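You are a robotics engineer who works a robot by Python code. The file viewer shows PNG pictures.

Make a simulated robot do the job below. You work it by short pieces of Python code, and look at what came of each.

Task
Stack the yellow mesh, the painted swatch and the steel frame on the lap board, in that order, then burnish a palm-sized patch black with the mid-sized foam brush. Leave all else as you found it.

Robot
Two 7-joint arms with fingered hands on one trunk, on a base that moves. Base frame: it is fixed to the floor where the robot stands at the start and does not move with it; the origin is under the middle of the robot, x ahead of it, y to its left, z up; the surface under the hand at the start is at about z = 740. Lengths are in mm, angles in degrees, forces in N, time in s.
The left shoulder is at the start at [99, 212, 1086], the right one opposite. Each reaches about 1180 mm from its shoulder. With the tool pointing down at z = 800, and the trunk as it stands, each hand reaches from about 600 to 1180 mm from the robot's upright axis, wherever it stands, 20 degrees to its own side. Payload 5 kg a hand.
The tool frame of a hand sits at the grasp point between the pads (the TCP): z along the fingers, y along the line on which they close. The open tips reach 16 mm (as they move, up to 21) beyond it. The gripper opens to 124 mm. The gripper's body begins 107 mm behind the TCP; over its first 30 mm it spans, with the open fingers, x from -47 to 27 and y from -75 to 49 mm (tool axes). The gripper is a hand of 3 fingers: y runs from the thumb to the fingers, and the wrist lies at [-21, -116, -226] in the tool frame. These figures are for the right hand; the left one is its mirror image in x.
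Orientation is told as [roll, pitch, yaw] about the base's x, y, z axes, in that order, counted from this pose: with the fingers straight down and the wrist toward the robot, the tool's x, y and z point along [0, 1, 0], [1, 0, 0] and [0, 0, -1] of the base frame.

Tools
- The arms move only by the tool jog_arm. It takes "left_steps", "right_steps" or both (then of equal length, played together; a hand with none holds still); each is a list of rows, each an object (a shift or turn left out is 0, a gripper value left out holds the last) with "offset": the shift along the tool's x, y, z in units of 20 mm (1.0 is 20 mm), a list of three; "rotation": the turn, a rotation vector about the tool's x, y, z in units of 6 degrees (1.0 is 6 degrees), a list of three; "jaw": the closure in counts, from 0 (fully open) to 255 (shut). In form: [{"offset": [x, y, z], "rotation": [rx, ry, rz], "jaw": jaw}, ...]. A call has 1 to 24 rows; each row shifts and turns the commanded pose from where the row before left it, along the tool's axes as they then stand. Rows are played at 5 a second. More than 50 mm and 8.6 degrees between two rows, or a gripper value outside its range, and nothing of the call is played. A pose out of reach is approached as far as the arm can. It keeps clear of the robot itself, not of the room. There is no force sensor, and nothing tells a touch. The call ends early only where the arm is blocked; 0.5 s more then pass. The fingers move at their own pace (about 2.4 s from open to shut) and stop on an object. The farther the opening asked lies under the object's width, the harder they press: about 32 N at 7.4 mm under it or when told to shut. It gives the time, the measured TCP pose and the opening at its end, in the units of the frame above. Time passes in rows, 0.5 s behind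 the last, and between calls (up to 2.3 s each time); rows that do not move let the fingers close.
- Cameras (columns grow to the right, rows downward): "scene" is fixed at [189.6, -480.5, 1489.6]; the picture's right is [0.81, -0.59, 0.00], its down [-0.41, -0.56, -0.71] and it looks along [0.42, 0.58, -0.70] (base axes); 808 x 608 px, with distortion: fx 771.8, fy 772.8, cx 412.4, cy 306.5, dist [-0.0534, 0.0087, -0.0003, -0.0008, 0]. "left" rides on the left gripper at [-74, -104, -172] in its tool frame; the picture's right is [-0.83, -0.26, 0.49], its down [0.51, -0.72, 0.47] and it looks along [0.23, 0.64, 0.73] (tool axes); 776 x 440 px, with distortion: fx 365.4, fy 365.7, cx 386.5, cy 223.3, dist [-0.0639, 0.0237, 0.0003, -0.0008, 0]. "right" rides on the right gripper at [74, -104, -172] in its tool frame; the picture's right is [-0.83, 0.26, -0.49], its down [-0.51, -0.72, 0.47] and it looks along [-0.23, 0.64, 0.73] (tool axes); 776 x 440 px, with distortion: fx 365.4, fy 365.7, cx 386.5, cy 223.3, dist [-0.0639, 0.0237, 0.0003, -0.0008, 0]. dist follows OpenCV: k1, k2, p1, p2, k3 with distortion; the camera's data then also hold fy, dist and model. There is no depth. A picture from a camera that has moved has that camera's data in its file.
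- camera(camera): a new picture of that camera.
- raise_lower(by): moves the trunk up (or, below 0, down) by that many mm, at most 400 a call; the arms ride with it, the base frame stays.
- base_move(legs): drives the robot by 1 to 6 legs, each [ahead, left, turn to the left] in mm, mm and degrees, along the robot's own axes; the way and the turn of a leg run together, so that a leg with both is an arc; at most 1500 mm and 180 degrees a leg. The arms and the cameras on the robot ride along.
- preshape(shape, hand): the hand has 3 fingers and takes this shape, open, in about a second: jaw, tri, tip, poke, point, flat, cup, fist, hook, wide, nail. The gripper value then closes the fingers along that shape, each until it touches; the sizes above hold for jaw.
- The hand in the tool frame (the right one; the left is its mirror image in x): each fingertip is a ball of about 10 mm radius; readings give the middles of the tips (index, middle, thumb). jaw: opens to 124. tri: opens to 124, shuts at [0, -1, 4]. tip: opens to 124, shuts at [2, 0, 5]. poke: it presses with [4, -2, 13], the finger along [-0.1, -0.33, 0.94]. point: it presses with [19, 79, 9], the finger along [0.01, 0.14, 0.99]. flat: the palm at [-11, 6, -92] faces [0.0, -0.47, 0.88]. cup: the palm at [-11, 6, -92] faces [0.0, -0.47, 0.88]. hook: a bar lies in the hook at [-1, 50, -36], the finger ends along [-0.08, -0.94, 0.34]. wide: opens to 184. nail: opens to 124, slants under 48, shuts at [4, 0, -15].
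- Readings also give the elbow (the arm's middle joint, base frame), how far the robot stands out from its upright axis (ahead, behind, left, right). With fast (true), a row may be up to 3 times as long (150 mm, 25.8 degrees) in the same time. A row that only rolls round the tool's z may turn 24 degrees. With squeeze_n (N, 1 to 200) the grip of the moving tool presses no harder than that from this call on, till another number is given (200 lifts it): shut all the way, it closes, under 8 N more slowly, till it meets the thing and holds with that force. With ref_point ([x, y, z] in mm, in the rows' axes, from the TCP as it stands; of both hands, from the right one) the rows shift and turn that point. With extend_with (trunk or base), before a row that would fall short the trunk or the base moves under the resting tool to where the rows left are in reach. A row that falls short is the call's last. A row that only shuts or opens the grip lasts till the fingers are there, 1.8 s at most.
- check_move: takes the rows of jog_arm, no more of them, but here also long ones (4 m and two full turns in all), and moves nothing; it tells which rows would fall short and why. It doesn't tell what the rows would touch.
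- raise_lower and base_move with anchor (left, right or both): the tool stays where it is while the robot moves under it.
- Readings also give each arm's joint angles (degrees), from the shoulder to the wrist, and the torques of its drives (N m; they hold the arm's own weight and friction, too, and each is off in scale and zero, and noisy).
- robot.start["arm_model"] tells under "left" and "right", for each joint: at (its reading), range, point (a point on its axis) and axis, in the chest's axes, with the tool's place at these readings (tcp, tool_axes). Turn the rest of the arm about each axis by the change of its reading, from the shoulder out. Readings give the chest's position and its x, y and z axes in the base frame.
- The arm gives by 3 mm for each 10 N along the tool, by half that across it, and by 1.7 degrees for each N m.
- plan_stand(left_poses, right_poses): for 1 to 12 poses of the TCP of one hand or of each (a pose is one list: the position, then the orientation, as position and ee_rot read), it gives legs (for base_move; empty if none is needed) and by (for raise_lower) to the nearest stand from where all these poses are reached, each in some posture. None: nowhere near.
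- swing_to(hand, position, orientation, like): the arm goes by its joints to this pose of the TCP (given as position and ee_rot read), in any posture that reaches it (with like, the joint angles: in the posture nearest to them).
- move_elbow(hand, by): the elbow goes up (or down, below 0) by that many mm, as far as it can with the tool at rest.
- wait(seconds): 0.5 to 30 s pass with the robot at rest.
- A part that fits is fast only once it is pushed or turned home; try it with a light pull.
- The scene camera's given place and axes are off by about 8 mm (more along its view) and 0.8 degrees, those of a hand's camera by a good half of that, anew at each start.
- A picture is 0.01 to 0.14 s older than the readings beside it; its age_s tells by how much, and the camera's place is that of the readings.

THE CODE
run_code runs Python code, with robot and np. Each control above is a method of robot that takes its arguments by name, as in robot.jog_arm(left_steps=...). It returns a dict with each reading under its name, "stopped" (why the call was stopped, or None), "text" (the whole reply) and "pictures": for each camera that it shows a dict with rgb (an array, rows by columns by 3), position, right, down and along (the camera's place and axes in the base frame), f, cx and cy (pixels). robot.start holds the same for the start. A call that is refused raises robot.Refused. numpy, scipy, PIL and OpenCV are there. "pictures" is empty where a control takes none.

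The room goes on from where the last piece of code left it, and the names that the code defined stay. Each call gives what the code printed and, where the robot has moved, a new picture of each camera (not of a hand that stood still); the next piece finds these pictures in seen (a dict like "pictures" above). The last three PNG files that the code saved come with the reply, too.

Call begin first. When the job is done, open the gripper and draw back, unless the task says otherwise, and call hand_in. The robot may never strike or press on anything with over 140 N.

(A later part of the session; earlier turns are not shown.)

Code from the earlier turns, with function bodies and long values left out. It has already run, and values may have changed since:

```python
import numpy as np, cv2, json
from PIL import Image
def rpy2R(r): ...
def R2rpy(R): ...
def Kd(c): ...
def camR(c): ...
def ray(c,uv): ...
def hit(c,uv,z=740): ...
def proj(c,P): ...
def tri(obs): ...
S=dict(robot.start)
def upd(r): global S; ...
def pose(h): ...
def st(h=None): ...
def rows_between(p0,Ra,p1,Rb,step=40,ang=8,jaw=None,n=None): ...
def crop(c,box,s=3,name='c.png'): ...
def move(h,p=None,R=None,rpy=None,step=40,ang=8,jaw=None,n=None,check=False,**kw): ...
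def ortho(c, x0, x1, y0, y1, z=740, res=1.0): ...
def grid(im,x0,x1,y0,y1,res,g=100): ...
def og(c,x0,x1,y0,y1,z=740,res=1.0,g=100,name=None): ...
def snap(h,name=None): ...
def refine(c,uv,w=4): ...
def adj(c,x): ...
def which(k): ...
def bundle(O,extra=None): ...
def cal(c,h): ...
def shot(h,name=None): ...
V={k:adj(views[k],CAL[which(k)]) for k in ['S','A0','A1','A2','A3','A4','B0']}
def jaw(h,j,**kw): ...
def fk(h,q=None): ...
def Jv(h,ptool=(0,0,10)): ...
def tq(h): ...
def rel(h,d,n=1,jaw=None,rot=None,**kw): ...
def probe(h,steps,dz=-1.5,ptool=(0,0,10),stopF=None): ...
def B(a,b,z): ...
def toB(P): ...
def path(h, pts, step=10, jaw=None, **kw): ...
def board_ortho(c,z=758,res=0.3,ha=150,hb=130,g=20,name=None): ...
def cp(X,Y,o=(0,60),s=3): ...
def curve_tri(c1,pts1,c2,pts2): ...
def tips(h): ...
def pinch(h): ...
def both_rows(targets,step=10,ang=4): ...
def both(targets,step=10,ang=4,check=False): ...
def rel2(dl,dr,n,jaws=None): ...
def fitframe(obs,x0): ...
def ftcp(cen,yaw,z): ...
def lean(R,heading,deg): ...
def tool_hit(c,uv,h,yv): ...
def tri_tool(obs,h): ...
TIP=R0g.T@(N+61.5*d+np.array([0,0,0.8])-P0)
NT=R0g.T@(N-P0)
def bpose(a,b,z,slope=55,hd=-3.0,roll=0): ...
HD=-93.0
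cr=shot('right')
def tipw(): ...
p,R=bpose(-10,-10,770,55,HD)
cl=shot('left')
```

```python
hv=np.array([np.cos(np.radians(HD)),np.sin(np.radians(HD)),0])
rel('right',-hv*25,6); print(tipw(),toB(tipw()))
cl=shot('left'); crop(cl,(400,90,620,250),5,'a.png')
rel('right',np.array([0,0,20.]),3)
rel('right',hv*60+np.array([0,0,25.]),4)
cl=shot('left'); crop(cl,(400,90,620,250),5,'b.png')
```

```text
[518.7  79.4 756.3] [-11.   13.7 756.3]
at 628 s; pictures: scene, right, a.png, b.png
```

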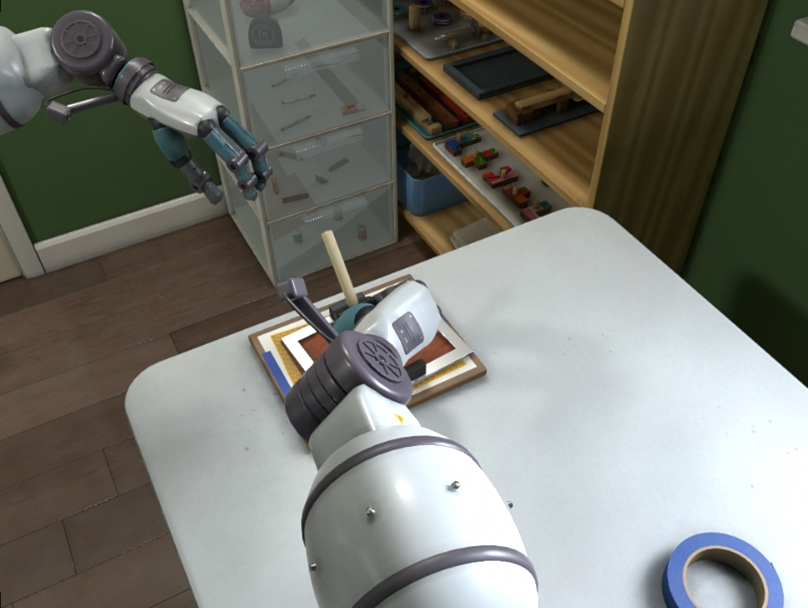

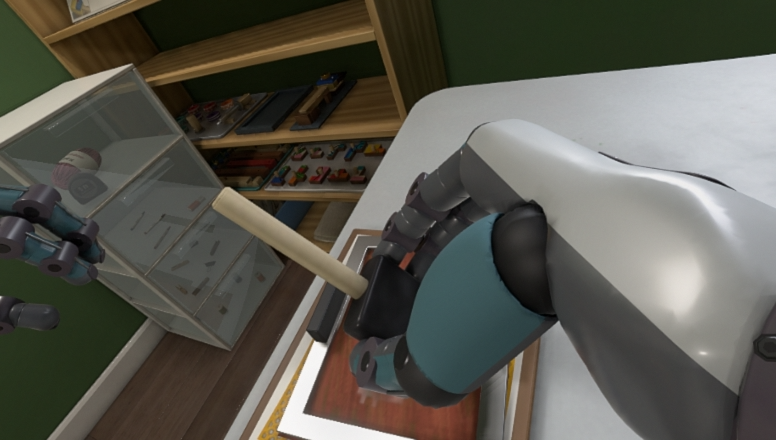

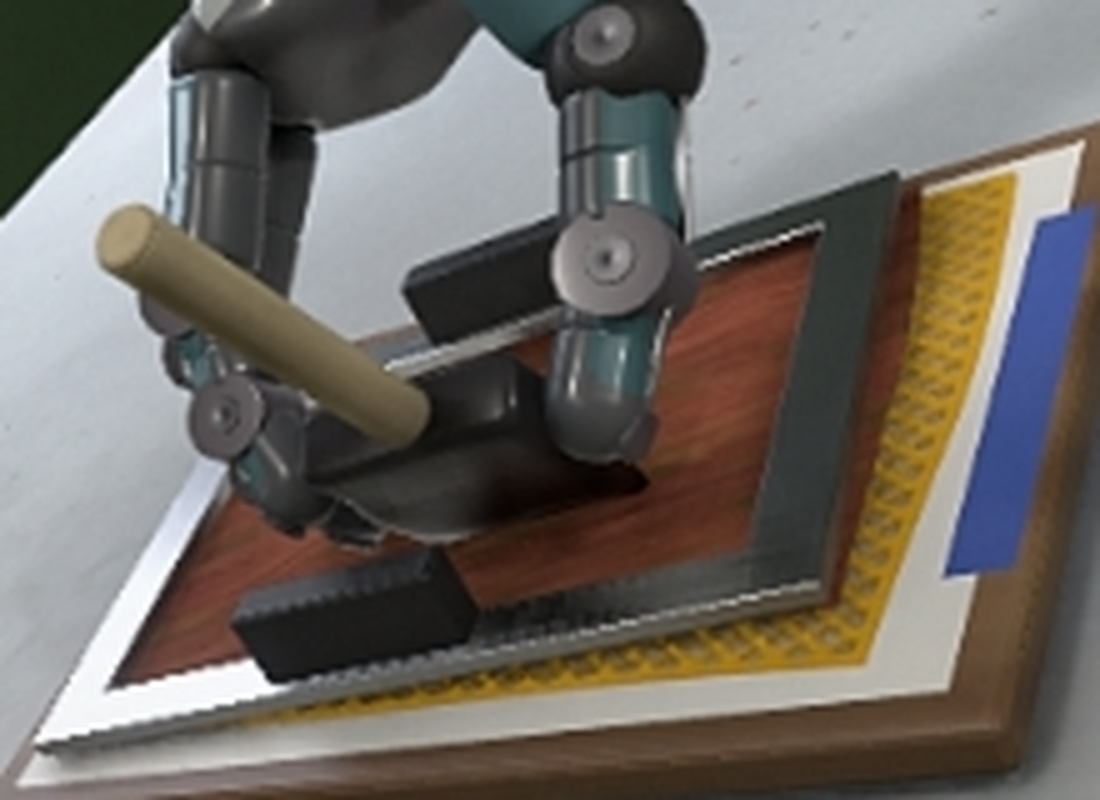

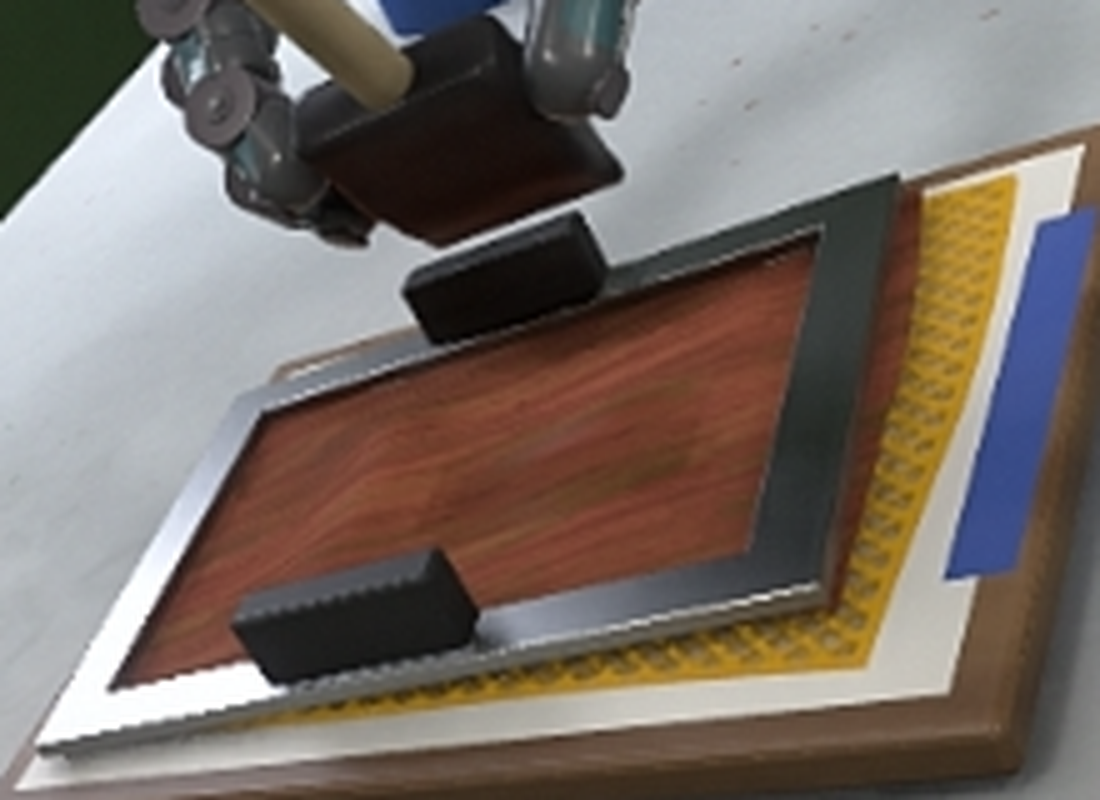

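```python
def ratio(c,c0,name='r.png',z=760):
    A=board_ortho(c,z,0.4,g=0).astype(float); A0=board_ortho(c0,z,0.4,g=0).astype(float)
    k=cv2.GaussianBlur(A[...,0],(0,0),3)/(cv2.GaussianBlur(A0[...,0],(0,0),3)+1)
    im=cv2.applyColorMap((np.clip(k/1.2,0,1)*255).astype(np.uint8),cv2.COLORMAP_TURBO)[...,::-1]
    Image.fromarray(np.hstack([board_ortho(c,z,0.4),im])).save(name); return k
k=ratio(cl,V['L0'])
def kv(k,a,b): return k[int((150-a)/0.4),int((130-b)/0.4)]
for a in range(40,-60,-10): print(a,np.round([kv(k,a,b) for b in range(40,-50,-10)],2))
```

```text
40 [1.5 1.  0.9 1.  1.1 1.1 1.  0.9 0.9]
30 [1.5 1.  0.9 1.  1.  1.1 1.  1.  1. ]
20 [1.4 1.  0.8 0.8 0.9 1.  1.  1.1 1. ]
10 [1.1 0.7 0.8 0.7 0.8 1.  1.1 1.2 1. ]
0 [0.8 0.9 0.8 0.7 0.8 1.  1.1 1.  0.9]
-10 [0.9 0.9 0.8 0.8 0.8 0.9 1.1 0.9 0.9]
-20 [0.9 0.9 0.8 0.7 0.7 0.9 1.1 1.1 1. ]
-30 [0.9 0.8 0.7 0.7 0.7 0.9 1.1 1.1 0.9]
-40 [0.9 0.8 0.7 0.7 0.8 0.9 1.  1.1 1. ]
-50 [0.9 0.9 0.8 0.9 0.8 1.  1.  1.1 1. ]
at 628 s; pictures: r.png
```

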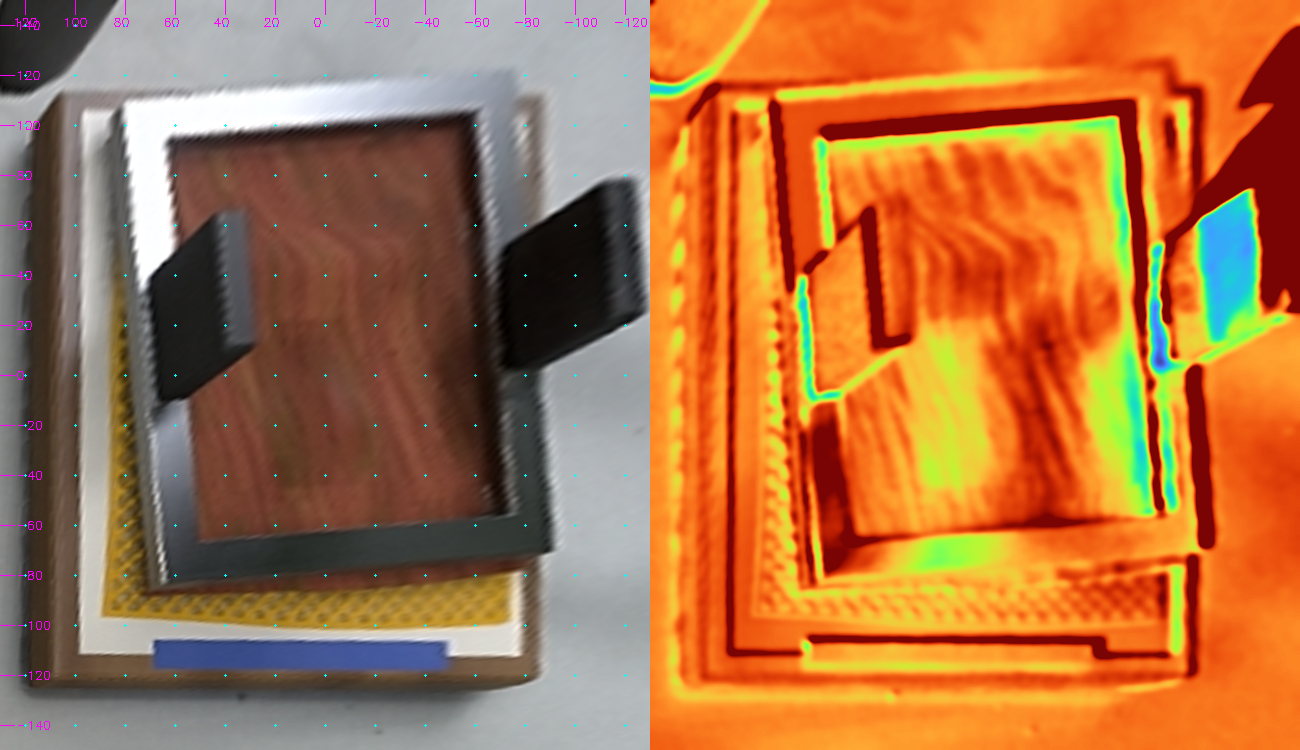

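```python
av=np.array([np.cos(np.radians(HD+90)),np.sin(np.radians(HD+90)),0])  # along the frame, away from the robot
CM=np.array([0.,-35.,45.])   # commanded (along av, along -hv, up) from the first contact pose
def go(pts,step=10,**kw):
    global CM
    R=rpy2R([48.0,0,-3.0]) if 'RB' not in globals() else RB
    rows=[]
    for q in pts:
        q=np.array(q,float); dd=q-CM; n=max(1,int(np.ceil(np.linalg.norm(dd)/step)))
        dw=av*dd[0]-hv*dd[1]+np.array([0,0,dd[2]])
        rows+=[{'offset':(R.T@dw/n/20).tolist()} for i in range(n)]; CM=q
    for i in range(0,len(rows),24):
        r=upd(robot.jog_arm(right_steps=rows[i:i+24],**kw))
        if r.get('stopped'): return False
    return True
RB=bpose(0,0,0,55,HD)[1]
def force(t0):
    J=Jv('right',TIP); dt=tq('right')-t0; w=1/np.array([.5,.5,.4,.3,.08,.08,.06])
    return -np.linalg.lstsq(J*w[:,None],dt*w,rcond=None)[0]
go([(0,-20,10)],10); t0=tq('right'); go([(0,-20,0)],4); print(toB(tipw()),force(t0))
for i in range(3):
    go([(0,25,0)],9); print(toB(tipw()),force(t0))
    go([(0,-20,0)],9); print(toB(tipw()),force(t0))
    if i==0: cl=shot('left'); crop(cl,(400,90,620,250),5,'a.png')
go([(0,-20,20),(0,-70,60)],12)
cl=shot('left'); crop(cl,(400,90,620,250),5,'b.png')
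def fixcam(c,c0):
    c=dict(c)
    for k_ in ('position','right','down','along'): c[k_]=c0[k_]
    return c
k=ratio(fixcam(cl,V['L0']),V['L0'])
```

```text
[ -8.  -31.4 759.3] [1.6 1.6 1.3]
[-11.1  12.7 757.2] [1.  1.4 0.8]
[ -9.4 -31.2 757.7] [1.3 1.9 1.8]
[-13.1  14.  757.8] [0.5 0.2 1.9]
[ -9.4 -32.3 757.3] [2.5 1.2 1.6]
[-11.8  13.  758. ] [-0.   0.2  1.4]
[ -8.9 -31.3 757.5] [0.  0.8 1.4]
at 642 s; pictures: scene, right, a.png, b.png, r.png
```

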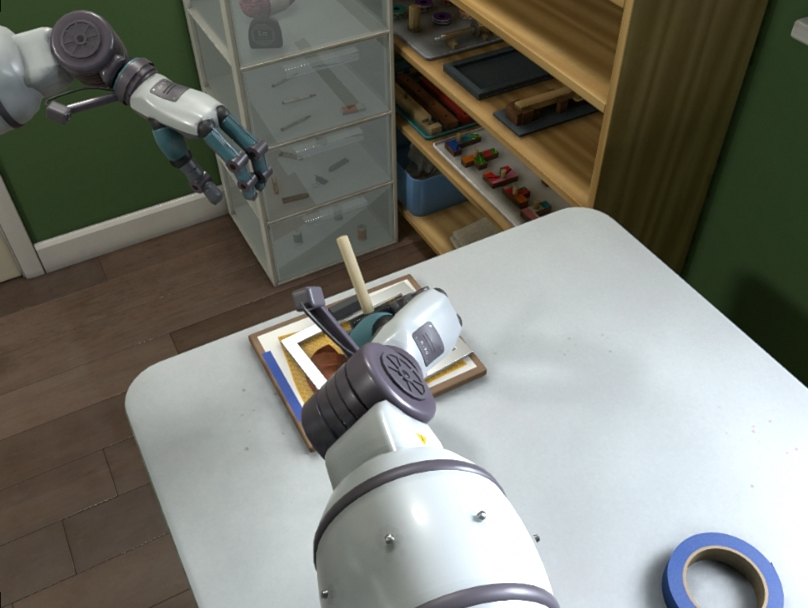

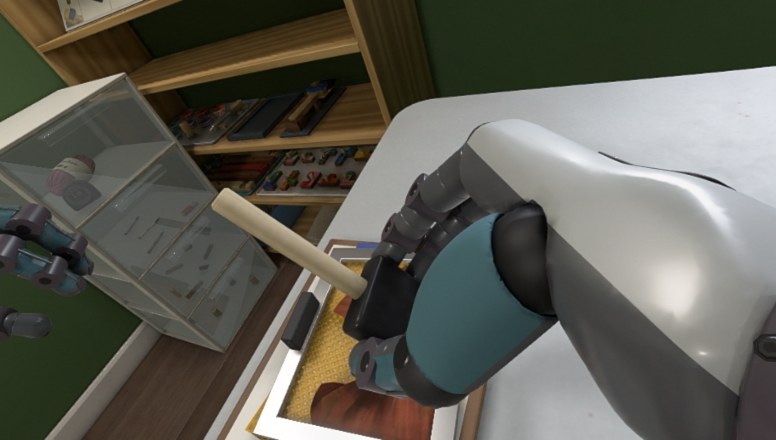

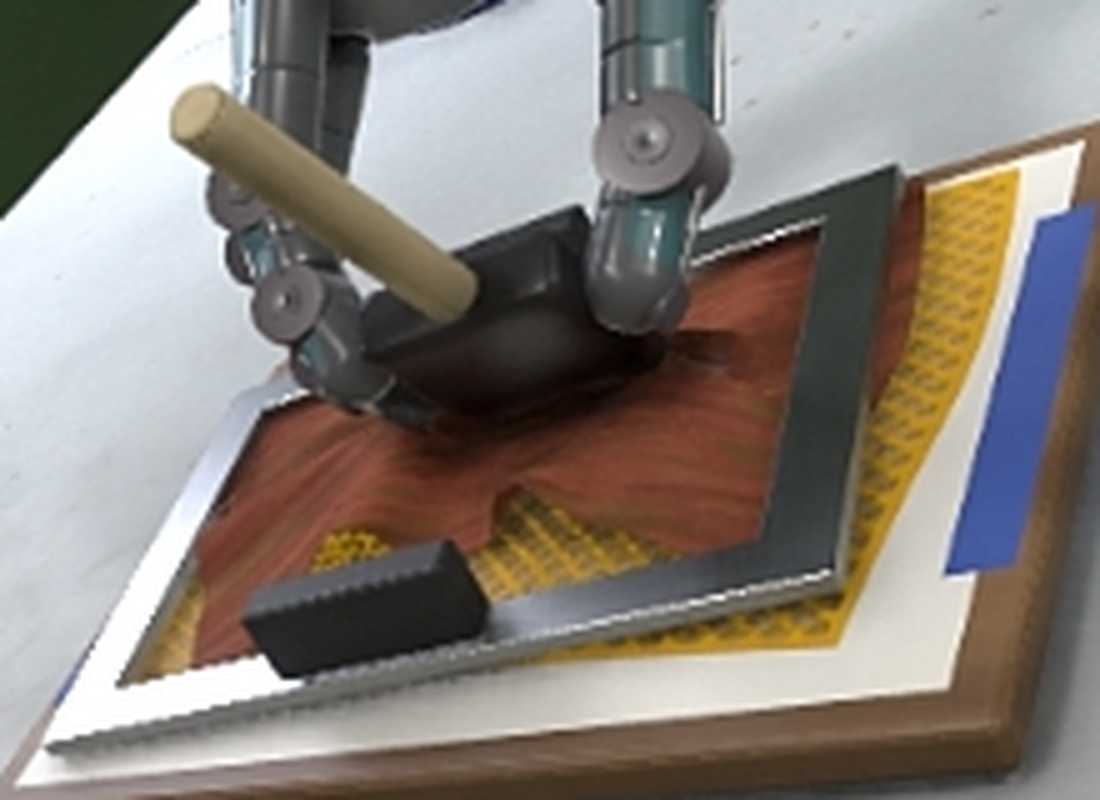

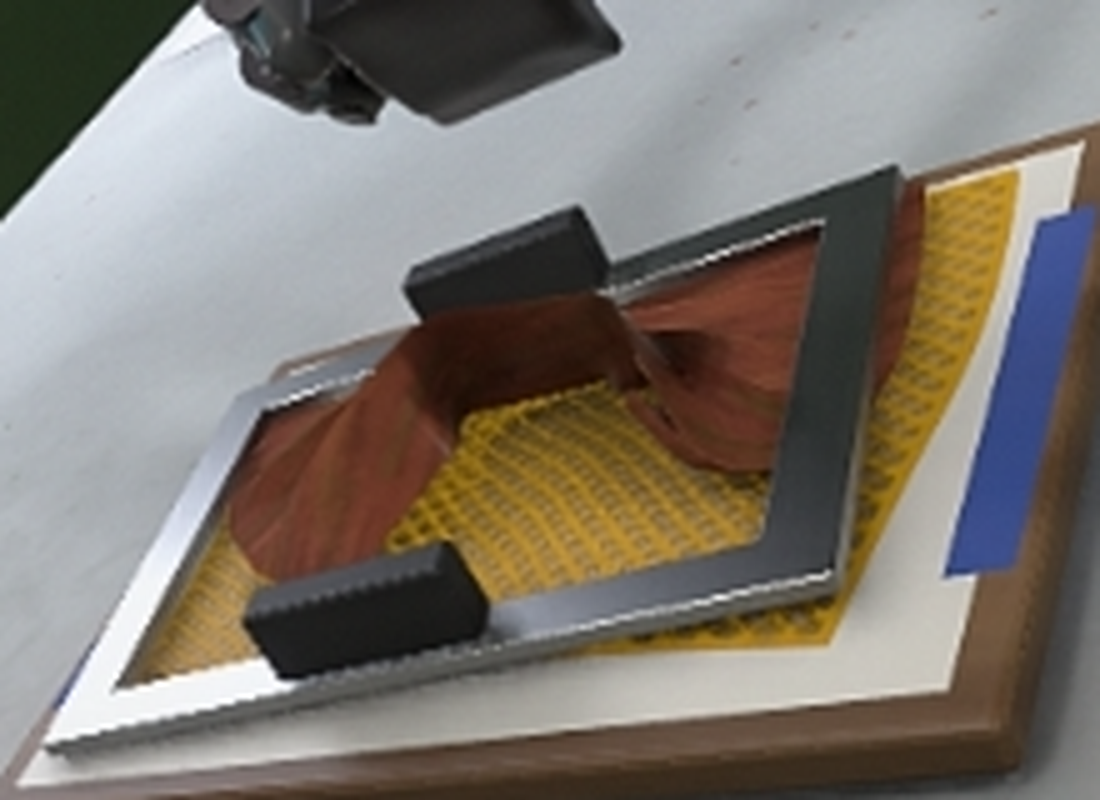

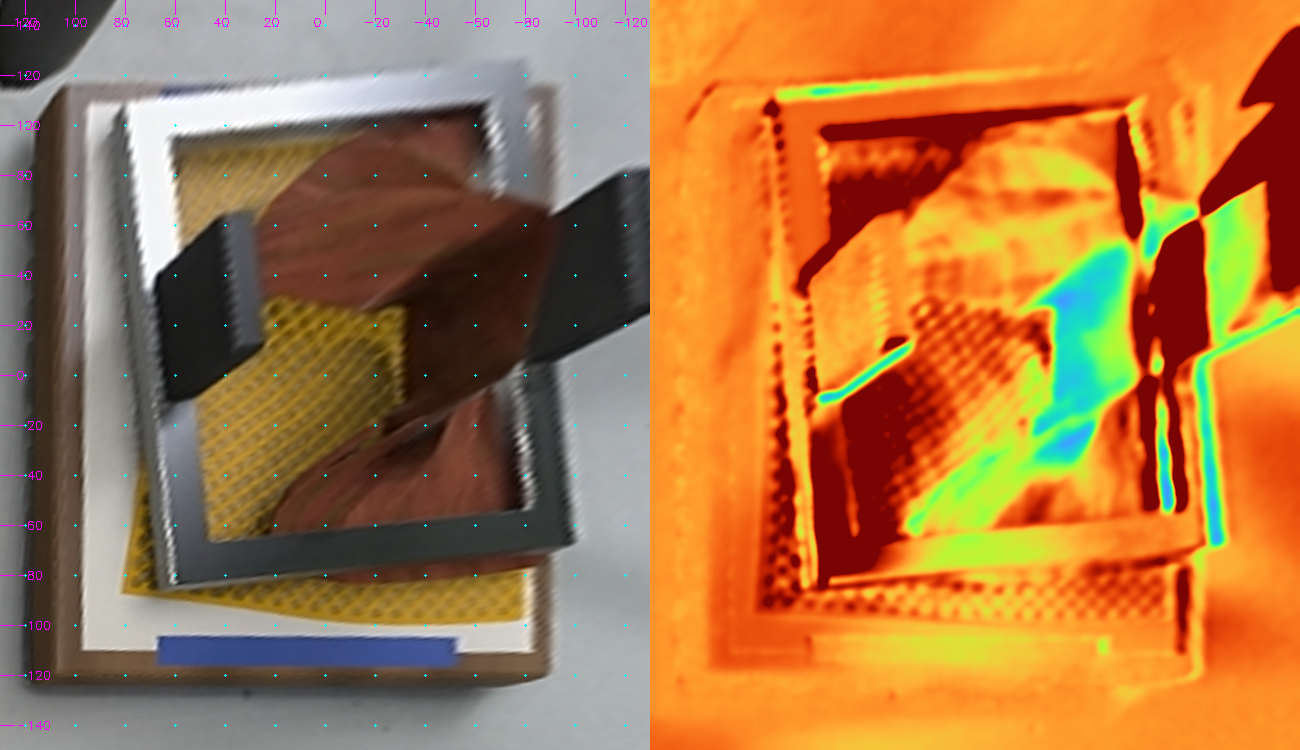

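```python
rel('right',[0,0,30],2)
Rflat=lean(rpy2R([0,0,97.2]),7.2,-6)
pN=np.array([413,-111.5,751.5])
Pflat=pN-Rflat@NT
print(Pflat, move('right',Pflat+[0,0,70],R=Rflat,check=True))
path('right',[(np.array([470,-90,880]),lean(rpy2R([0,0,50]),-40,20)),(Pflat+[0,0,70],Rflat)],step=20)
st('right')
cs=shot('scene'); crop(cs,(235,260,500,460),4,'a.png')
cl=shot('left'); crop(cl,(400,90,620,250),5,'b.png')
```

```text
[ 430.4 -108.3  755.3] every row is in reach
right fingertips at the last pose, as now bent (base frame): [[418.0, -79.0, 822.0], [443.0, -76.0, 825.0], [435.0, -142.0, 825.0]]
right [431.9, -107.6, 827.1] [-5.6, 0.1, 97.5] w 41.8 jaw q [129.3, 49.8, -97.7, 110.0, 112.6, -53.2, -48.3] elb [191.2, -586.5, 1097.4]
at 647 s; pictures: scene, right, a.png, b.png
```

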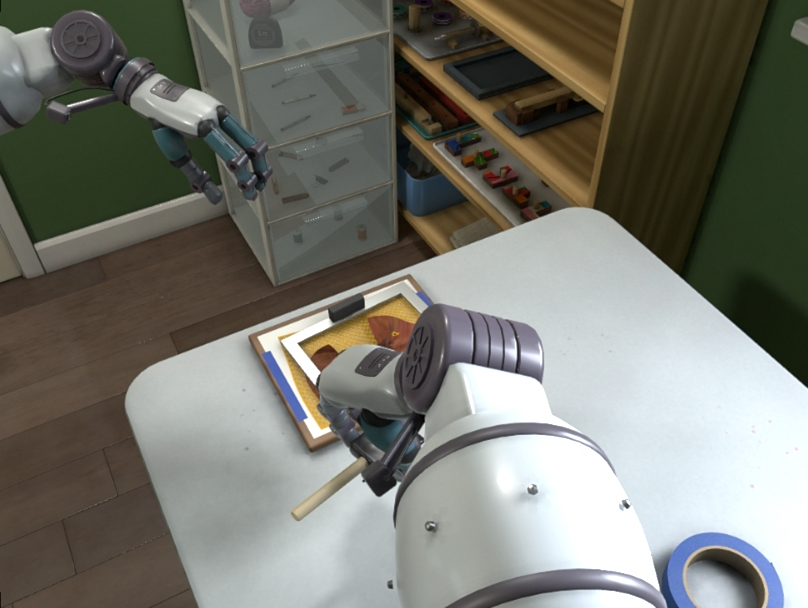

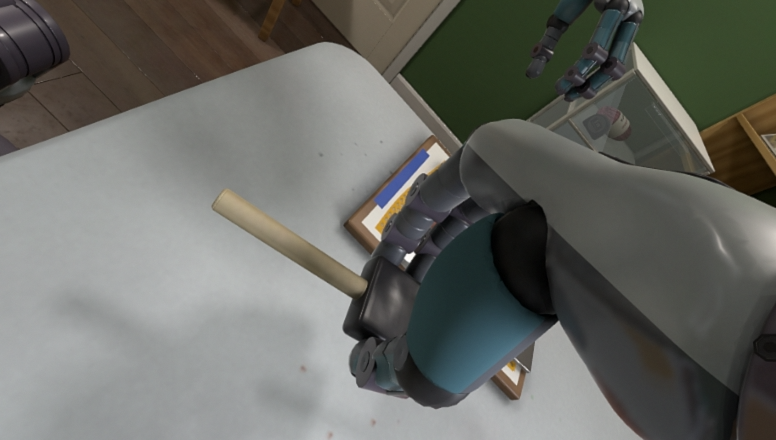

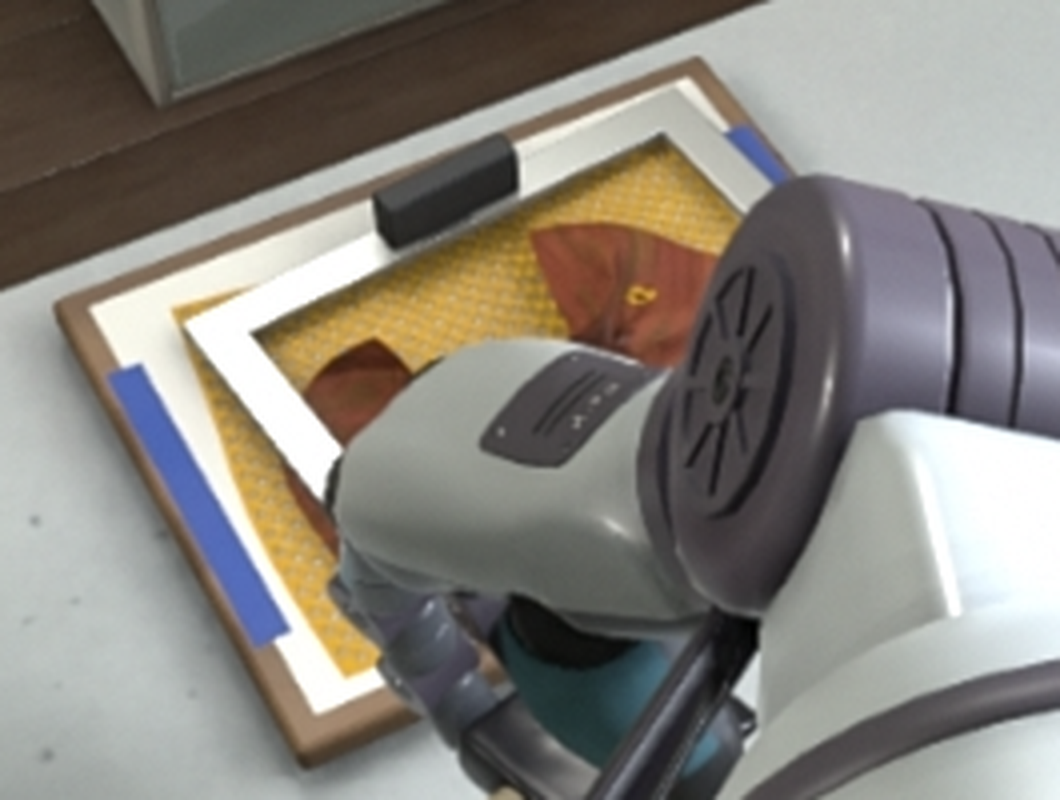

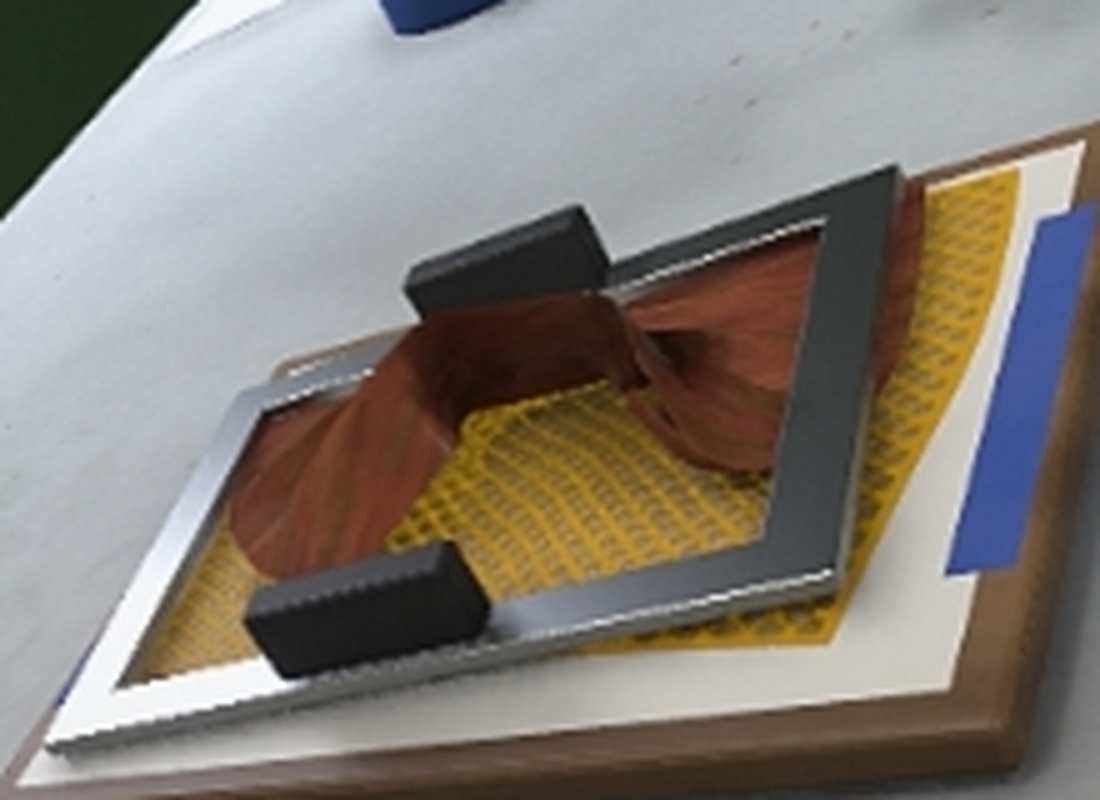

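```python
move('right',Pflat+[0,0,8],R=Rflat,step=10); st('right')
probe('right',6,dz=-1.2,ptool=(0,0,12),stopF=2.0)
jaw('right',120); print(S['right_width'])
rel('right',[0,0,50],4)
move('right',[470,-130,900],rpy=[0,0,10],step=25); st('right')
cr=shot('right'); cl=shot('left')
move('right',[560,-330,920],rpy=[0,0,0],step=30)
cs=shot('scene'); crop(cs,(235,260,500,460),4,'a.png')
board_ortho(cs,759,0.3,name='b.png')
Image.fromarray(cr['rgb']).save('c.png'); V['r1']=cr; V['s1']=cs; V['l1']=cl
```

```text
right [428.3, -109.8, 764.9] [-6.3, 0.1, 97.0] w 41.8 jaw q [124.9, 49.8, -99.9, 109.9, 108.2, -48.5, -49.5] elb [192.3, -585.2, 1069.5]
cmd 763.7 [428.7, -111.1, 763.2] [-6.3, 0.1, 97.0] Fz -0.1 [-0.08 -1.43  0.05 -0.53 -0.07  0.11 -0.09] tipz [4.5, 5.3, 2.8] 41.8
cmd 762.5 [429.1, -109.3, 761.4] [-6.3, 0.1, 97.0] Fz -0.4 [-0.24 -0.18 -0.08  0.08  0.09  0.04  0.15] tipz [4.5, 5.3, 2.8] 41.8
cmd 761.3 [428.9, -108.3, 761.5] [-6.3, 0.1, 97.0] Fz 0.3 [-1.11 -1.93 -0.23 -0.3  -0.08  0.11  0.12] tipz [4.5, 5.3, 2.8] 41.8
cmd 760.1 [429.0, -108.7, 759.5] [-6.3, 0.1, 97.0] Fz -0.8 [-0.09 -1.13 -0.06 -0.24 -0.04  0.23  0.13] tipz [4.5, 5.3, 2.8] 41.8
cmd 758.9 [429.9, -108.0, 757.7] [-6.3, 0.1, 97.0] Fz -0.9 [-0.69 -0.7   0.19 -0.55  0.02  0.28 -0.03] tipz [4.5, 5.3, 2.8] 41.8
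cmd 757.7 [430.3, -108.1, 757.5] [-6.3, 0.0, 97.0] Fz 2.3 [-1.34  0.17 -1.1  -1.75 -0.13 -0.18  0.02] tipz [4.5, 5.3, 2.8] 41.8
65.9
right [473.1, -130.4, 899.9] [0.3, -0.1, 9.8] w 65.2 jaw q [141.0, 48.8, -102.1, 122.0, 63.2, -68.3, 70.2] elb [190.5, -576.2, 1162.9]
at 661 s; pictures: scene, right, a.png, b.png, c.png
```

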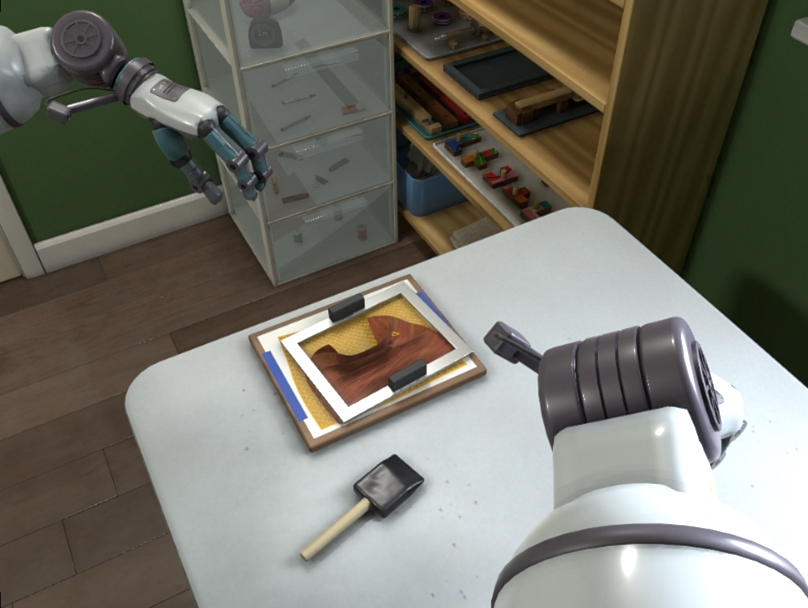

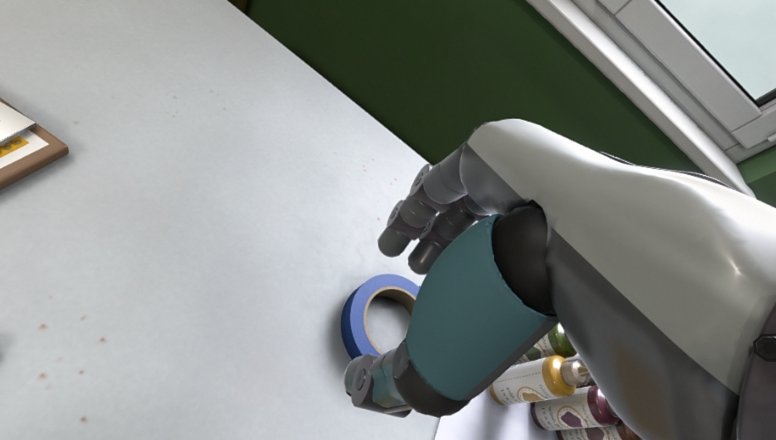

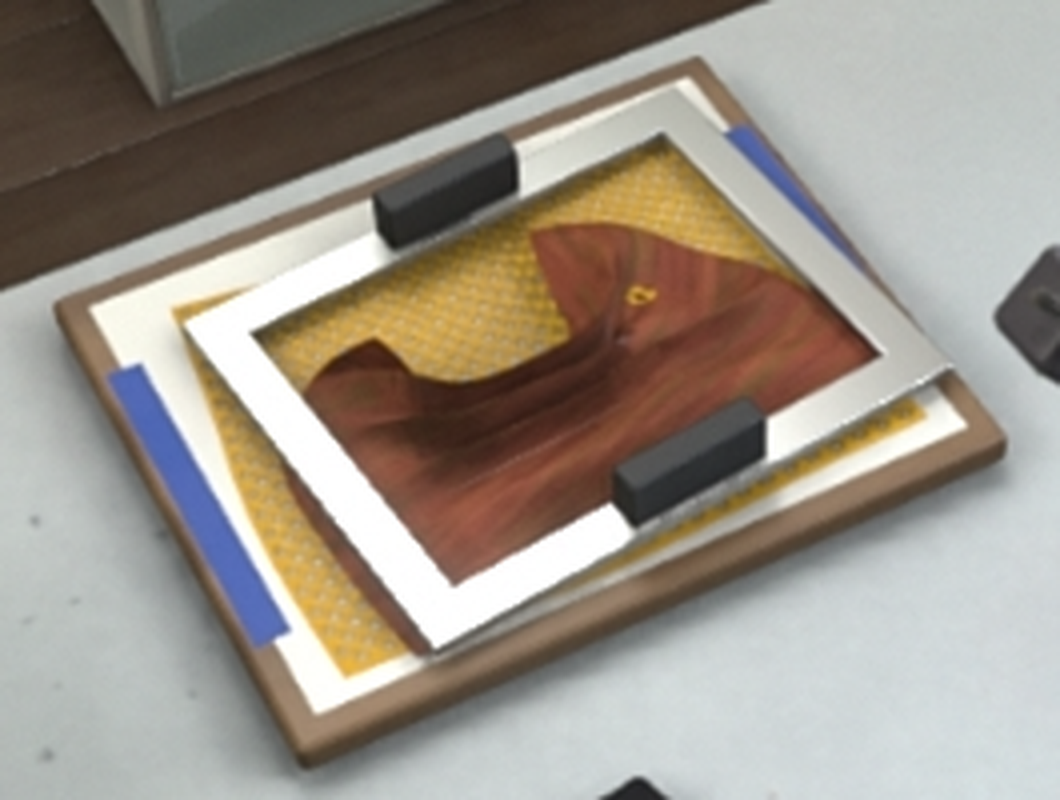

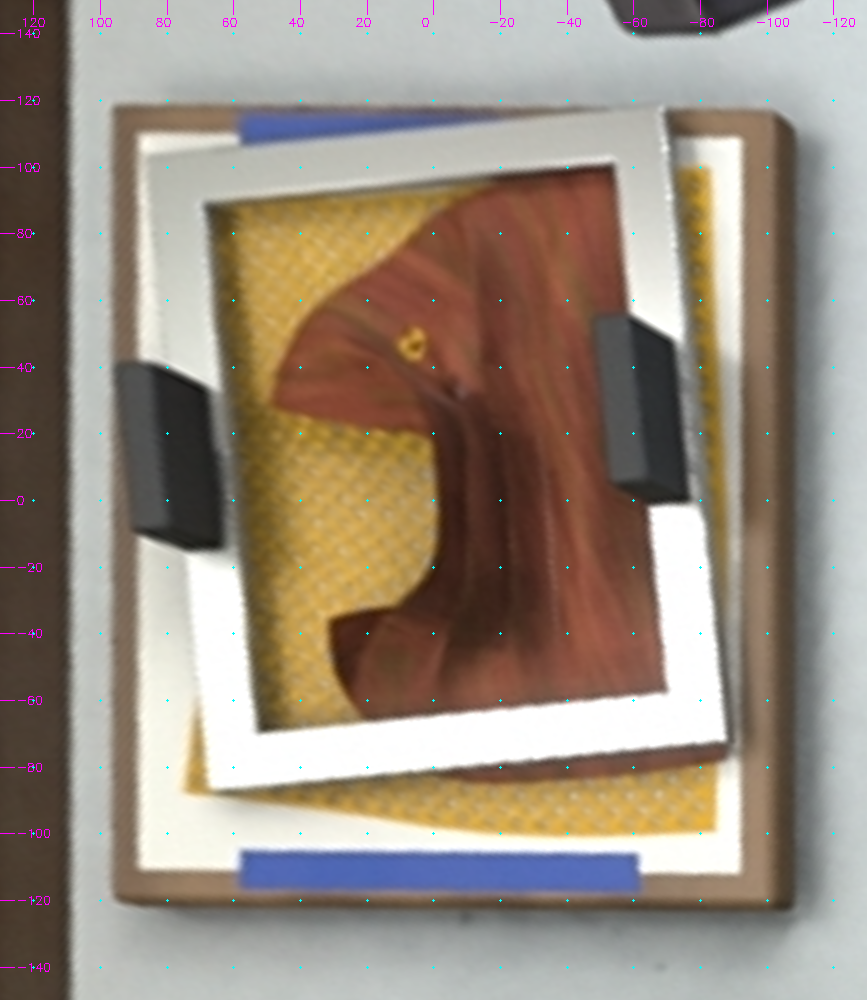

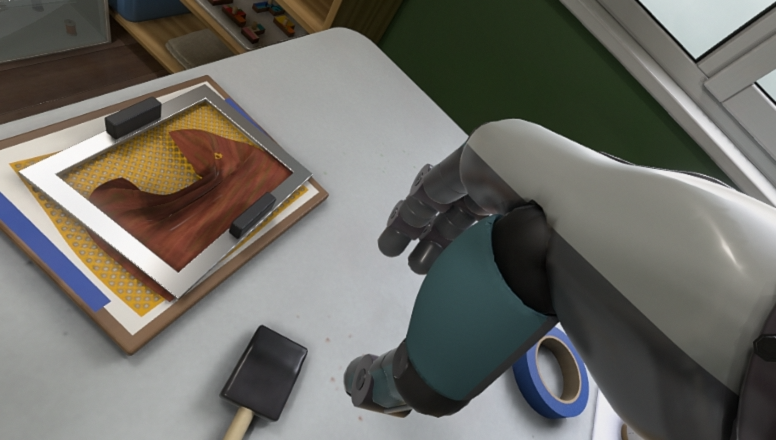

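```python
import linecache
print(move.__code__.co_filename, go.__code__.co_filename, rel2.__code__.co_filename)
ks=[k_ for k_ in linecache.cache if k_.startswith('<')]
print(len(ks),ks[:5],ks[-5:])
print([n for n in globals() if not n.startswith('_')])
```

```text
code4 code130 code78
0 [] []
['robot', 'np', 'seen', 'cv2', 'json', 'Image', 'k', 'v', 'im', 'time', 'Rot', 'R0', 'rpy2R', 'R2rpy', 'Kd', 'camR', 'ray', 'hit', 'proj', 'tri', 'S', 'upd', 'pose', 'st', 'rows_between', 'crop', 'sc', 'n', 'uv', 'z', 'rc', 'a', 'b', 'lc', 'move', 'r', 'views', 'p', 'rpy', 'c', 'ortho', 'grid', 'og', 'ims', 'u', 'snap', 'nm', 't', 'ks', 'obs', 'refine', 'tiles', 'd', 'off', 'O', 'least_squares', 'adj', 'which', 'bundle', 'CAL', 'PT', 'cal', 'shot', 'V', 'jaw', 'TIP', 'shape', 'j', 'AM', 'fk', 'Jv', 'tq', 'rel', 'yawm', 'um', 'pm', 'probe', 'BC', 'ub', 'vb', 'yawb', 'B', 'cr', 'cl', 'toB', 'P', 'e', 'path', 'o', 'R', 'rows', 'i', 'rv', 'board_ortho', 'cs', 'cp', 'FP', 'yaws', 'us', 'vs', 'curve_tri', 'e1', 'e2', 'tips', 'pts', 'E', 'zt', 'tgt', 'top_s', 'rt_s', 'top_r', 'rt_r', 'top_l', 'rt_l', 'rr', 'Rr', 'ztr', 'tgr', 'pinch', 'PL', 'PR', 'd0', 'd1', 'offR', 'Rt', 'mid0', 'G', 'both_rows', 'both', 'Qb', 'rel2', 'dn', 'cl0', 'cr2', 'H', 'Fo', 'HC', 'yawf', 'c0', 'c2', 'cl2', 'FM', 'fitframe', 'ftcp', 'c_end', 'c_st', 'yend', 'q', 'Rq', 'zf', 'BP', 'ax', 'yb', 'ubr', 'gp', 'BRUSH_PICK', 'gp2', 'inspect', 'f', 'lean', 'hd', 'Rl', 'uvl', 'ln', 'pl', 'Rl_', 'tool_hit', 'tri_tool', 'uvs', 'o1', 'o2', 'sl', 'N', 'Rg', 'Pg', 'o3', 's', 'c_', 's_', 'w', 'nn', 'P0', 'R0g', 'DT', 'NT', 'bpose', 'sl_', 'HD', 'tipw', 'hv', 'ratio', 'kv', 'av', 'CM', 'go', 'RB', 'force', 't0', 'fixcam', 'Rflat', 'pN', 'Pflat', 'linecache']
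at 661 s; pictures: none, as the robot has not moved
```

```python
crop(V['r1'],(80,80,200,160),8,'a.png'); crop(V['s1'],(315,280,385,335),12,'b.png'); crop(V['l1'],(435,185,515,240),10,'c.png')
```

```text
at 661 s; pictures: a.png, b.png, c.png
```

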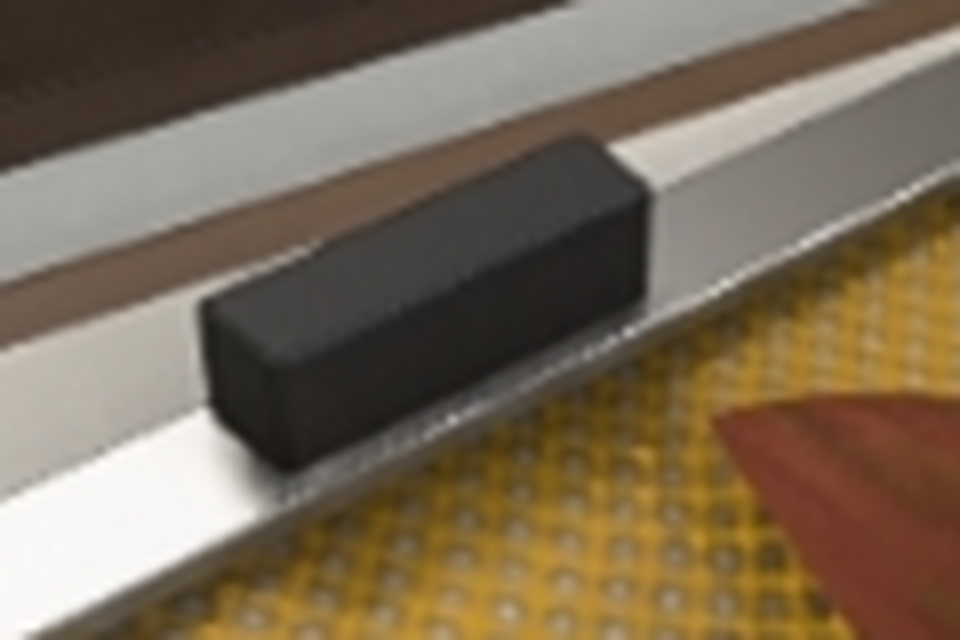

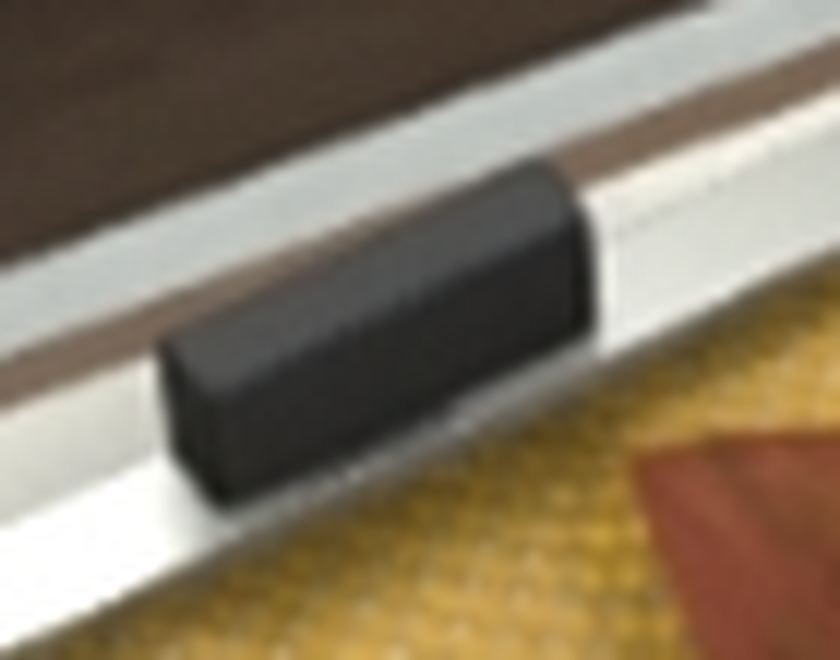

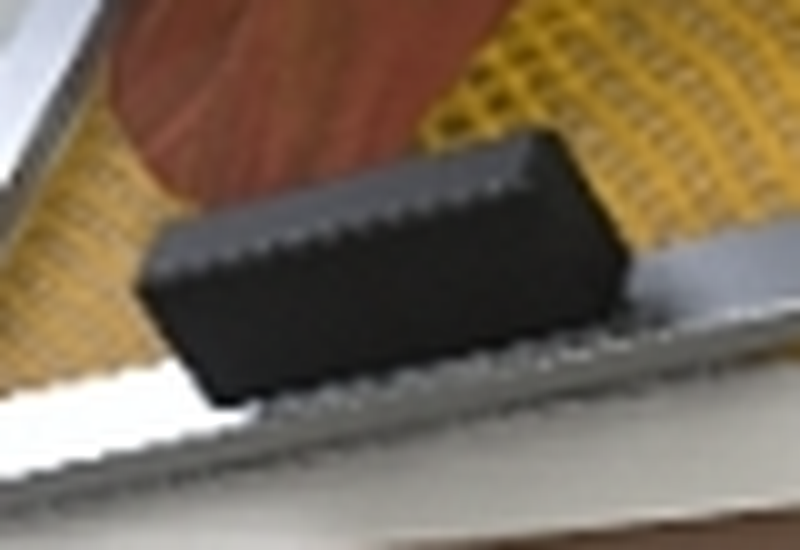

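```python
r1,s1,l1=V['r1'],V['s1'],V['l1']
A_=lambda x,y:cp(x,y,(80,80),8); S_=lambda x,y:cp(x,y,(315,280),12); L_=lambda x,y:cp(x,y,(435,185),10)
Hh=[]
for nm,a,s,l in [('nl',(198,300),(155,345),(535,187)),('nr',(275,368),(212,398),(553,125)),('fr',(652,188),(585,203),(165,222)),('fl',(585,128),(540,155),(135,285))]:
    P,e=tri([(r1,A_(*a)),(s1,S_(*s)),(l1,L_(*l))]); P2,_=tri([(r1,A_(*a)),(s1,S_(*s))]); Hh.append(P); print(nm,P,toB(P),e,P2)
Hh=np.array(Hh); HC2=Hh.mean(0); dv=(Hh[2]+Hh[3]-Hh[0]-Hh[1]); yf=np.degrees(np.arctan2(dv[1],dv[0])); print(HC2,yf)
print('swatch fl corner',toB(tri([(r1,A_(712,418)),(s1,S_(635,462))])[0]))
upd(robot.preshape(shape='tri',hand='right')); jaw('right',198,squeeze_n=200)
move('right',[540,-100,900],rpy=[0,5,50],step=30)
move('right',[HC2[0],HC2[1],830],rpy=[0,8,yf+90],step=25)
move('right',[HC2[0],HC2[1],803],rpy=[0,8,yf+90],step=10); st('right'); print(tips('right'))
cr=shot('right'); crop(cr,(260,190,500,430),4,'a.png'); cl=shot('left'); crop(cl,(400,100,620,260),5,'b.png')
```

```text
nl [520.9 135.  782. ] [-16.1  69.2 782. ] [array([ 0. , -0.5]), array([ 0.9, -0.9]), array([2. , 0.2])] [518.4 132.3 784.8]
nr [521.  124.5 782. ] [-14.6  58.8 782. ] [array([ 0.6, -1.2]), array([ 0.6, -0.7]), array([2.3, 0.2])] [519.5 123.5 782.5]
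fr [569.1 123.3 783.1] [ 33.2  63.9 783.1] [array([-0.4, -1.5]), array([ 1. , -0.3]), array([1.8, 0.2])] [564.6 118.6 788.5]
fl [569.9 133.7 782.6] [ 32.7  74.3 782.6] [array([-0.2, -0.9]), array([ 0.8, -0.7]), array([1.8, 0.2])] [566.5 130.  786.3]
[545.3 129.1 782.4] -1.4881568356297092
swatch fl corner [ 27.1  44.1 763.4]
right [545.1, 127.0, 806.0] [0.3, 7.8, 88.5] w 27.7 tri q [124.7, 15.0, -93.1, 77.6, 104.0, -60.5, -30.5] elb [328.7, -326.3, 1072.4]
[[533.7 149.6 798.6]
 [558.3 148.7 797.9]
 [544.  101.5 806. ]]
at 670 s; pictures: scene, right, a.png, b.png
```

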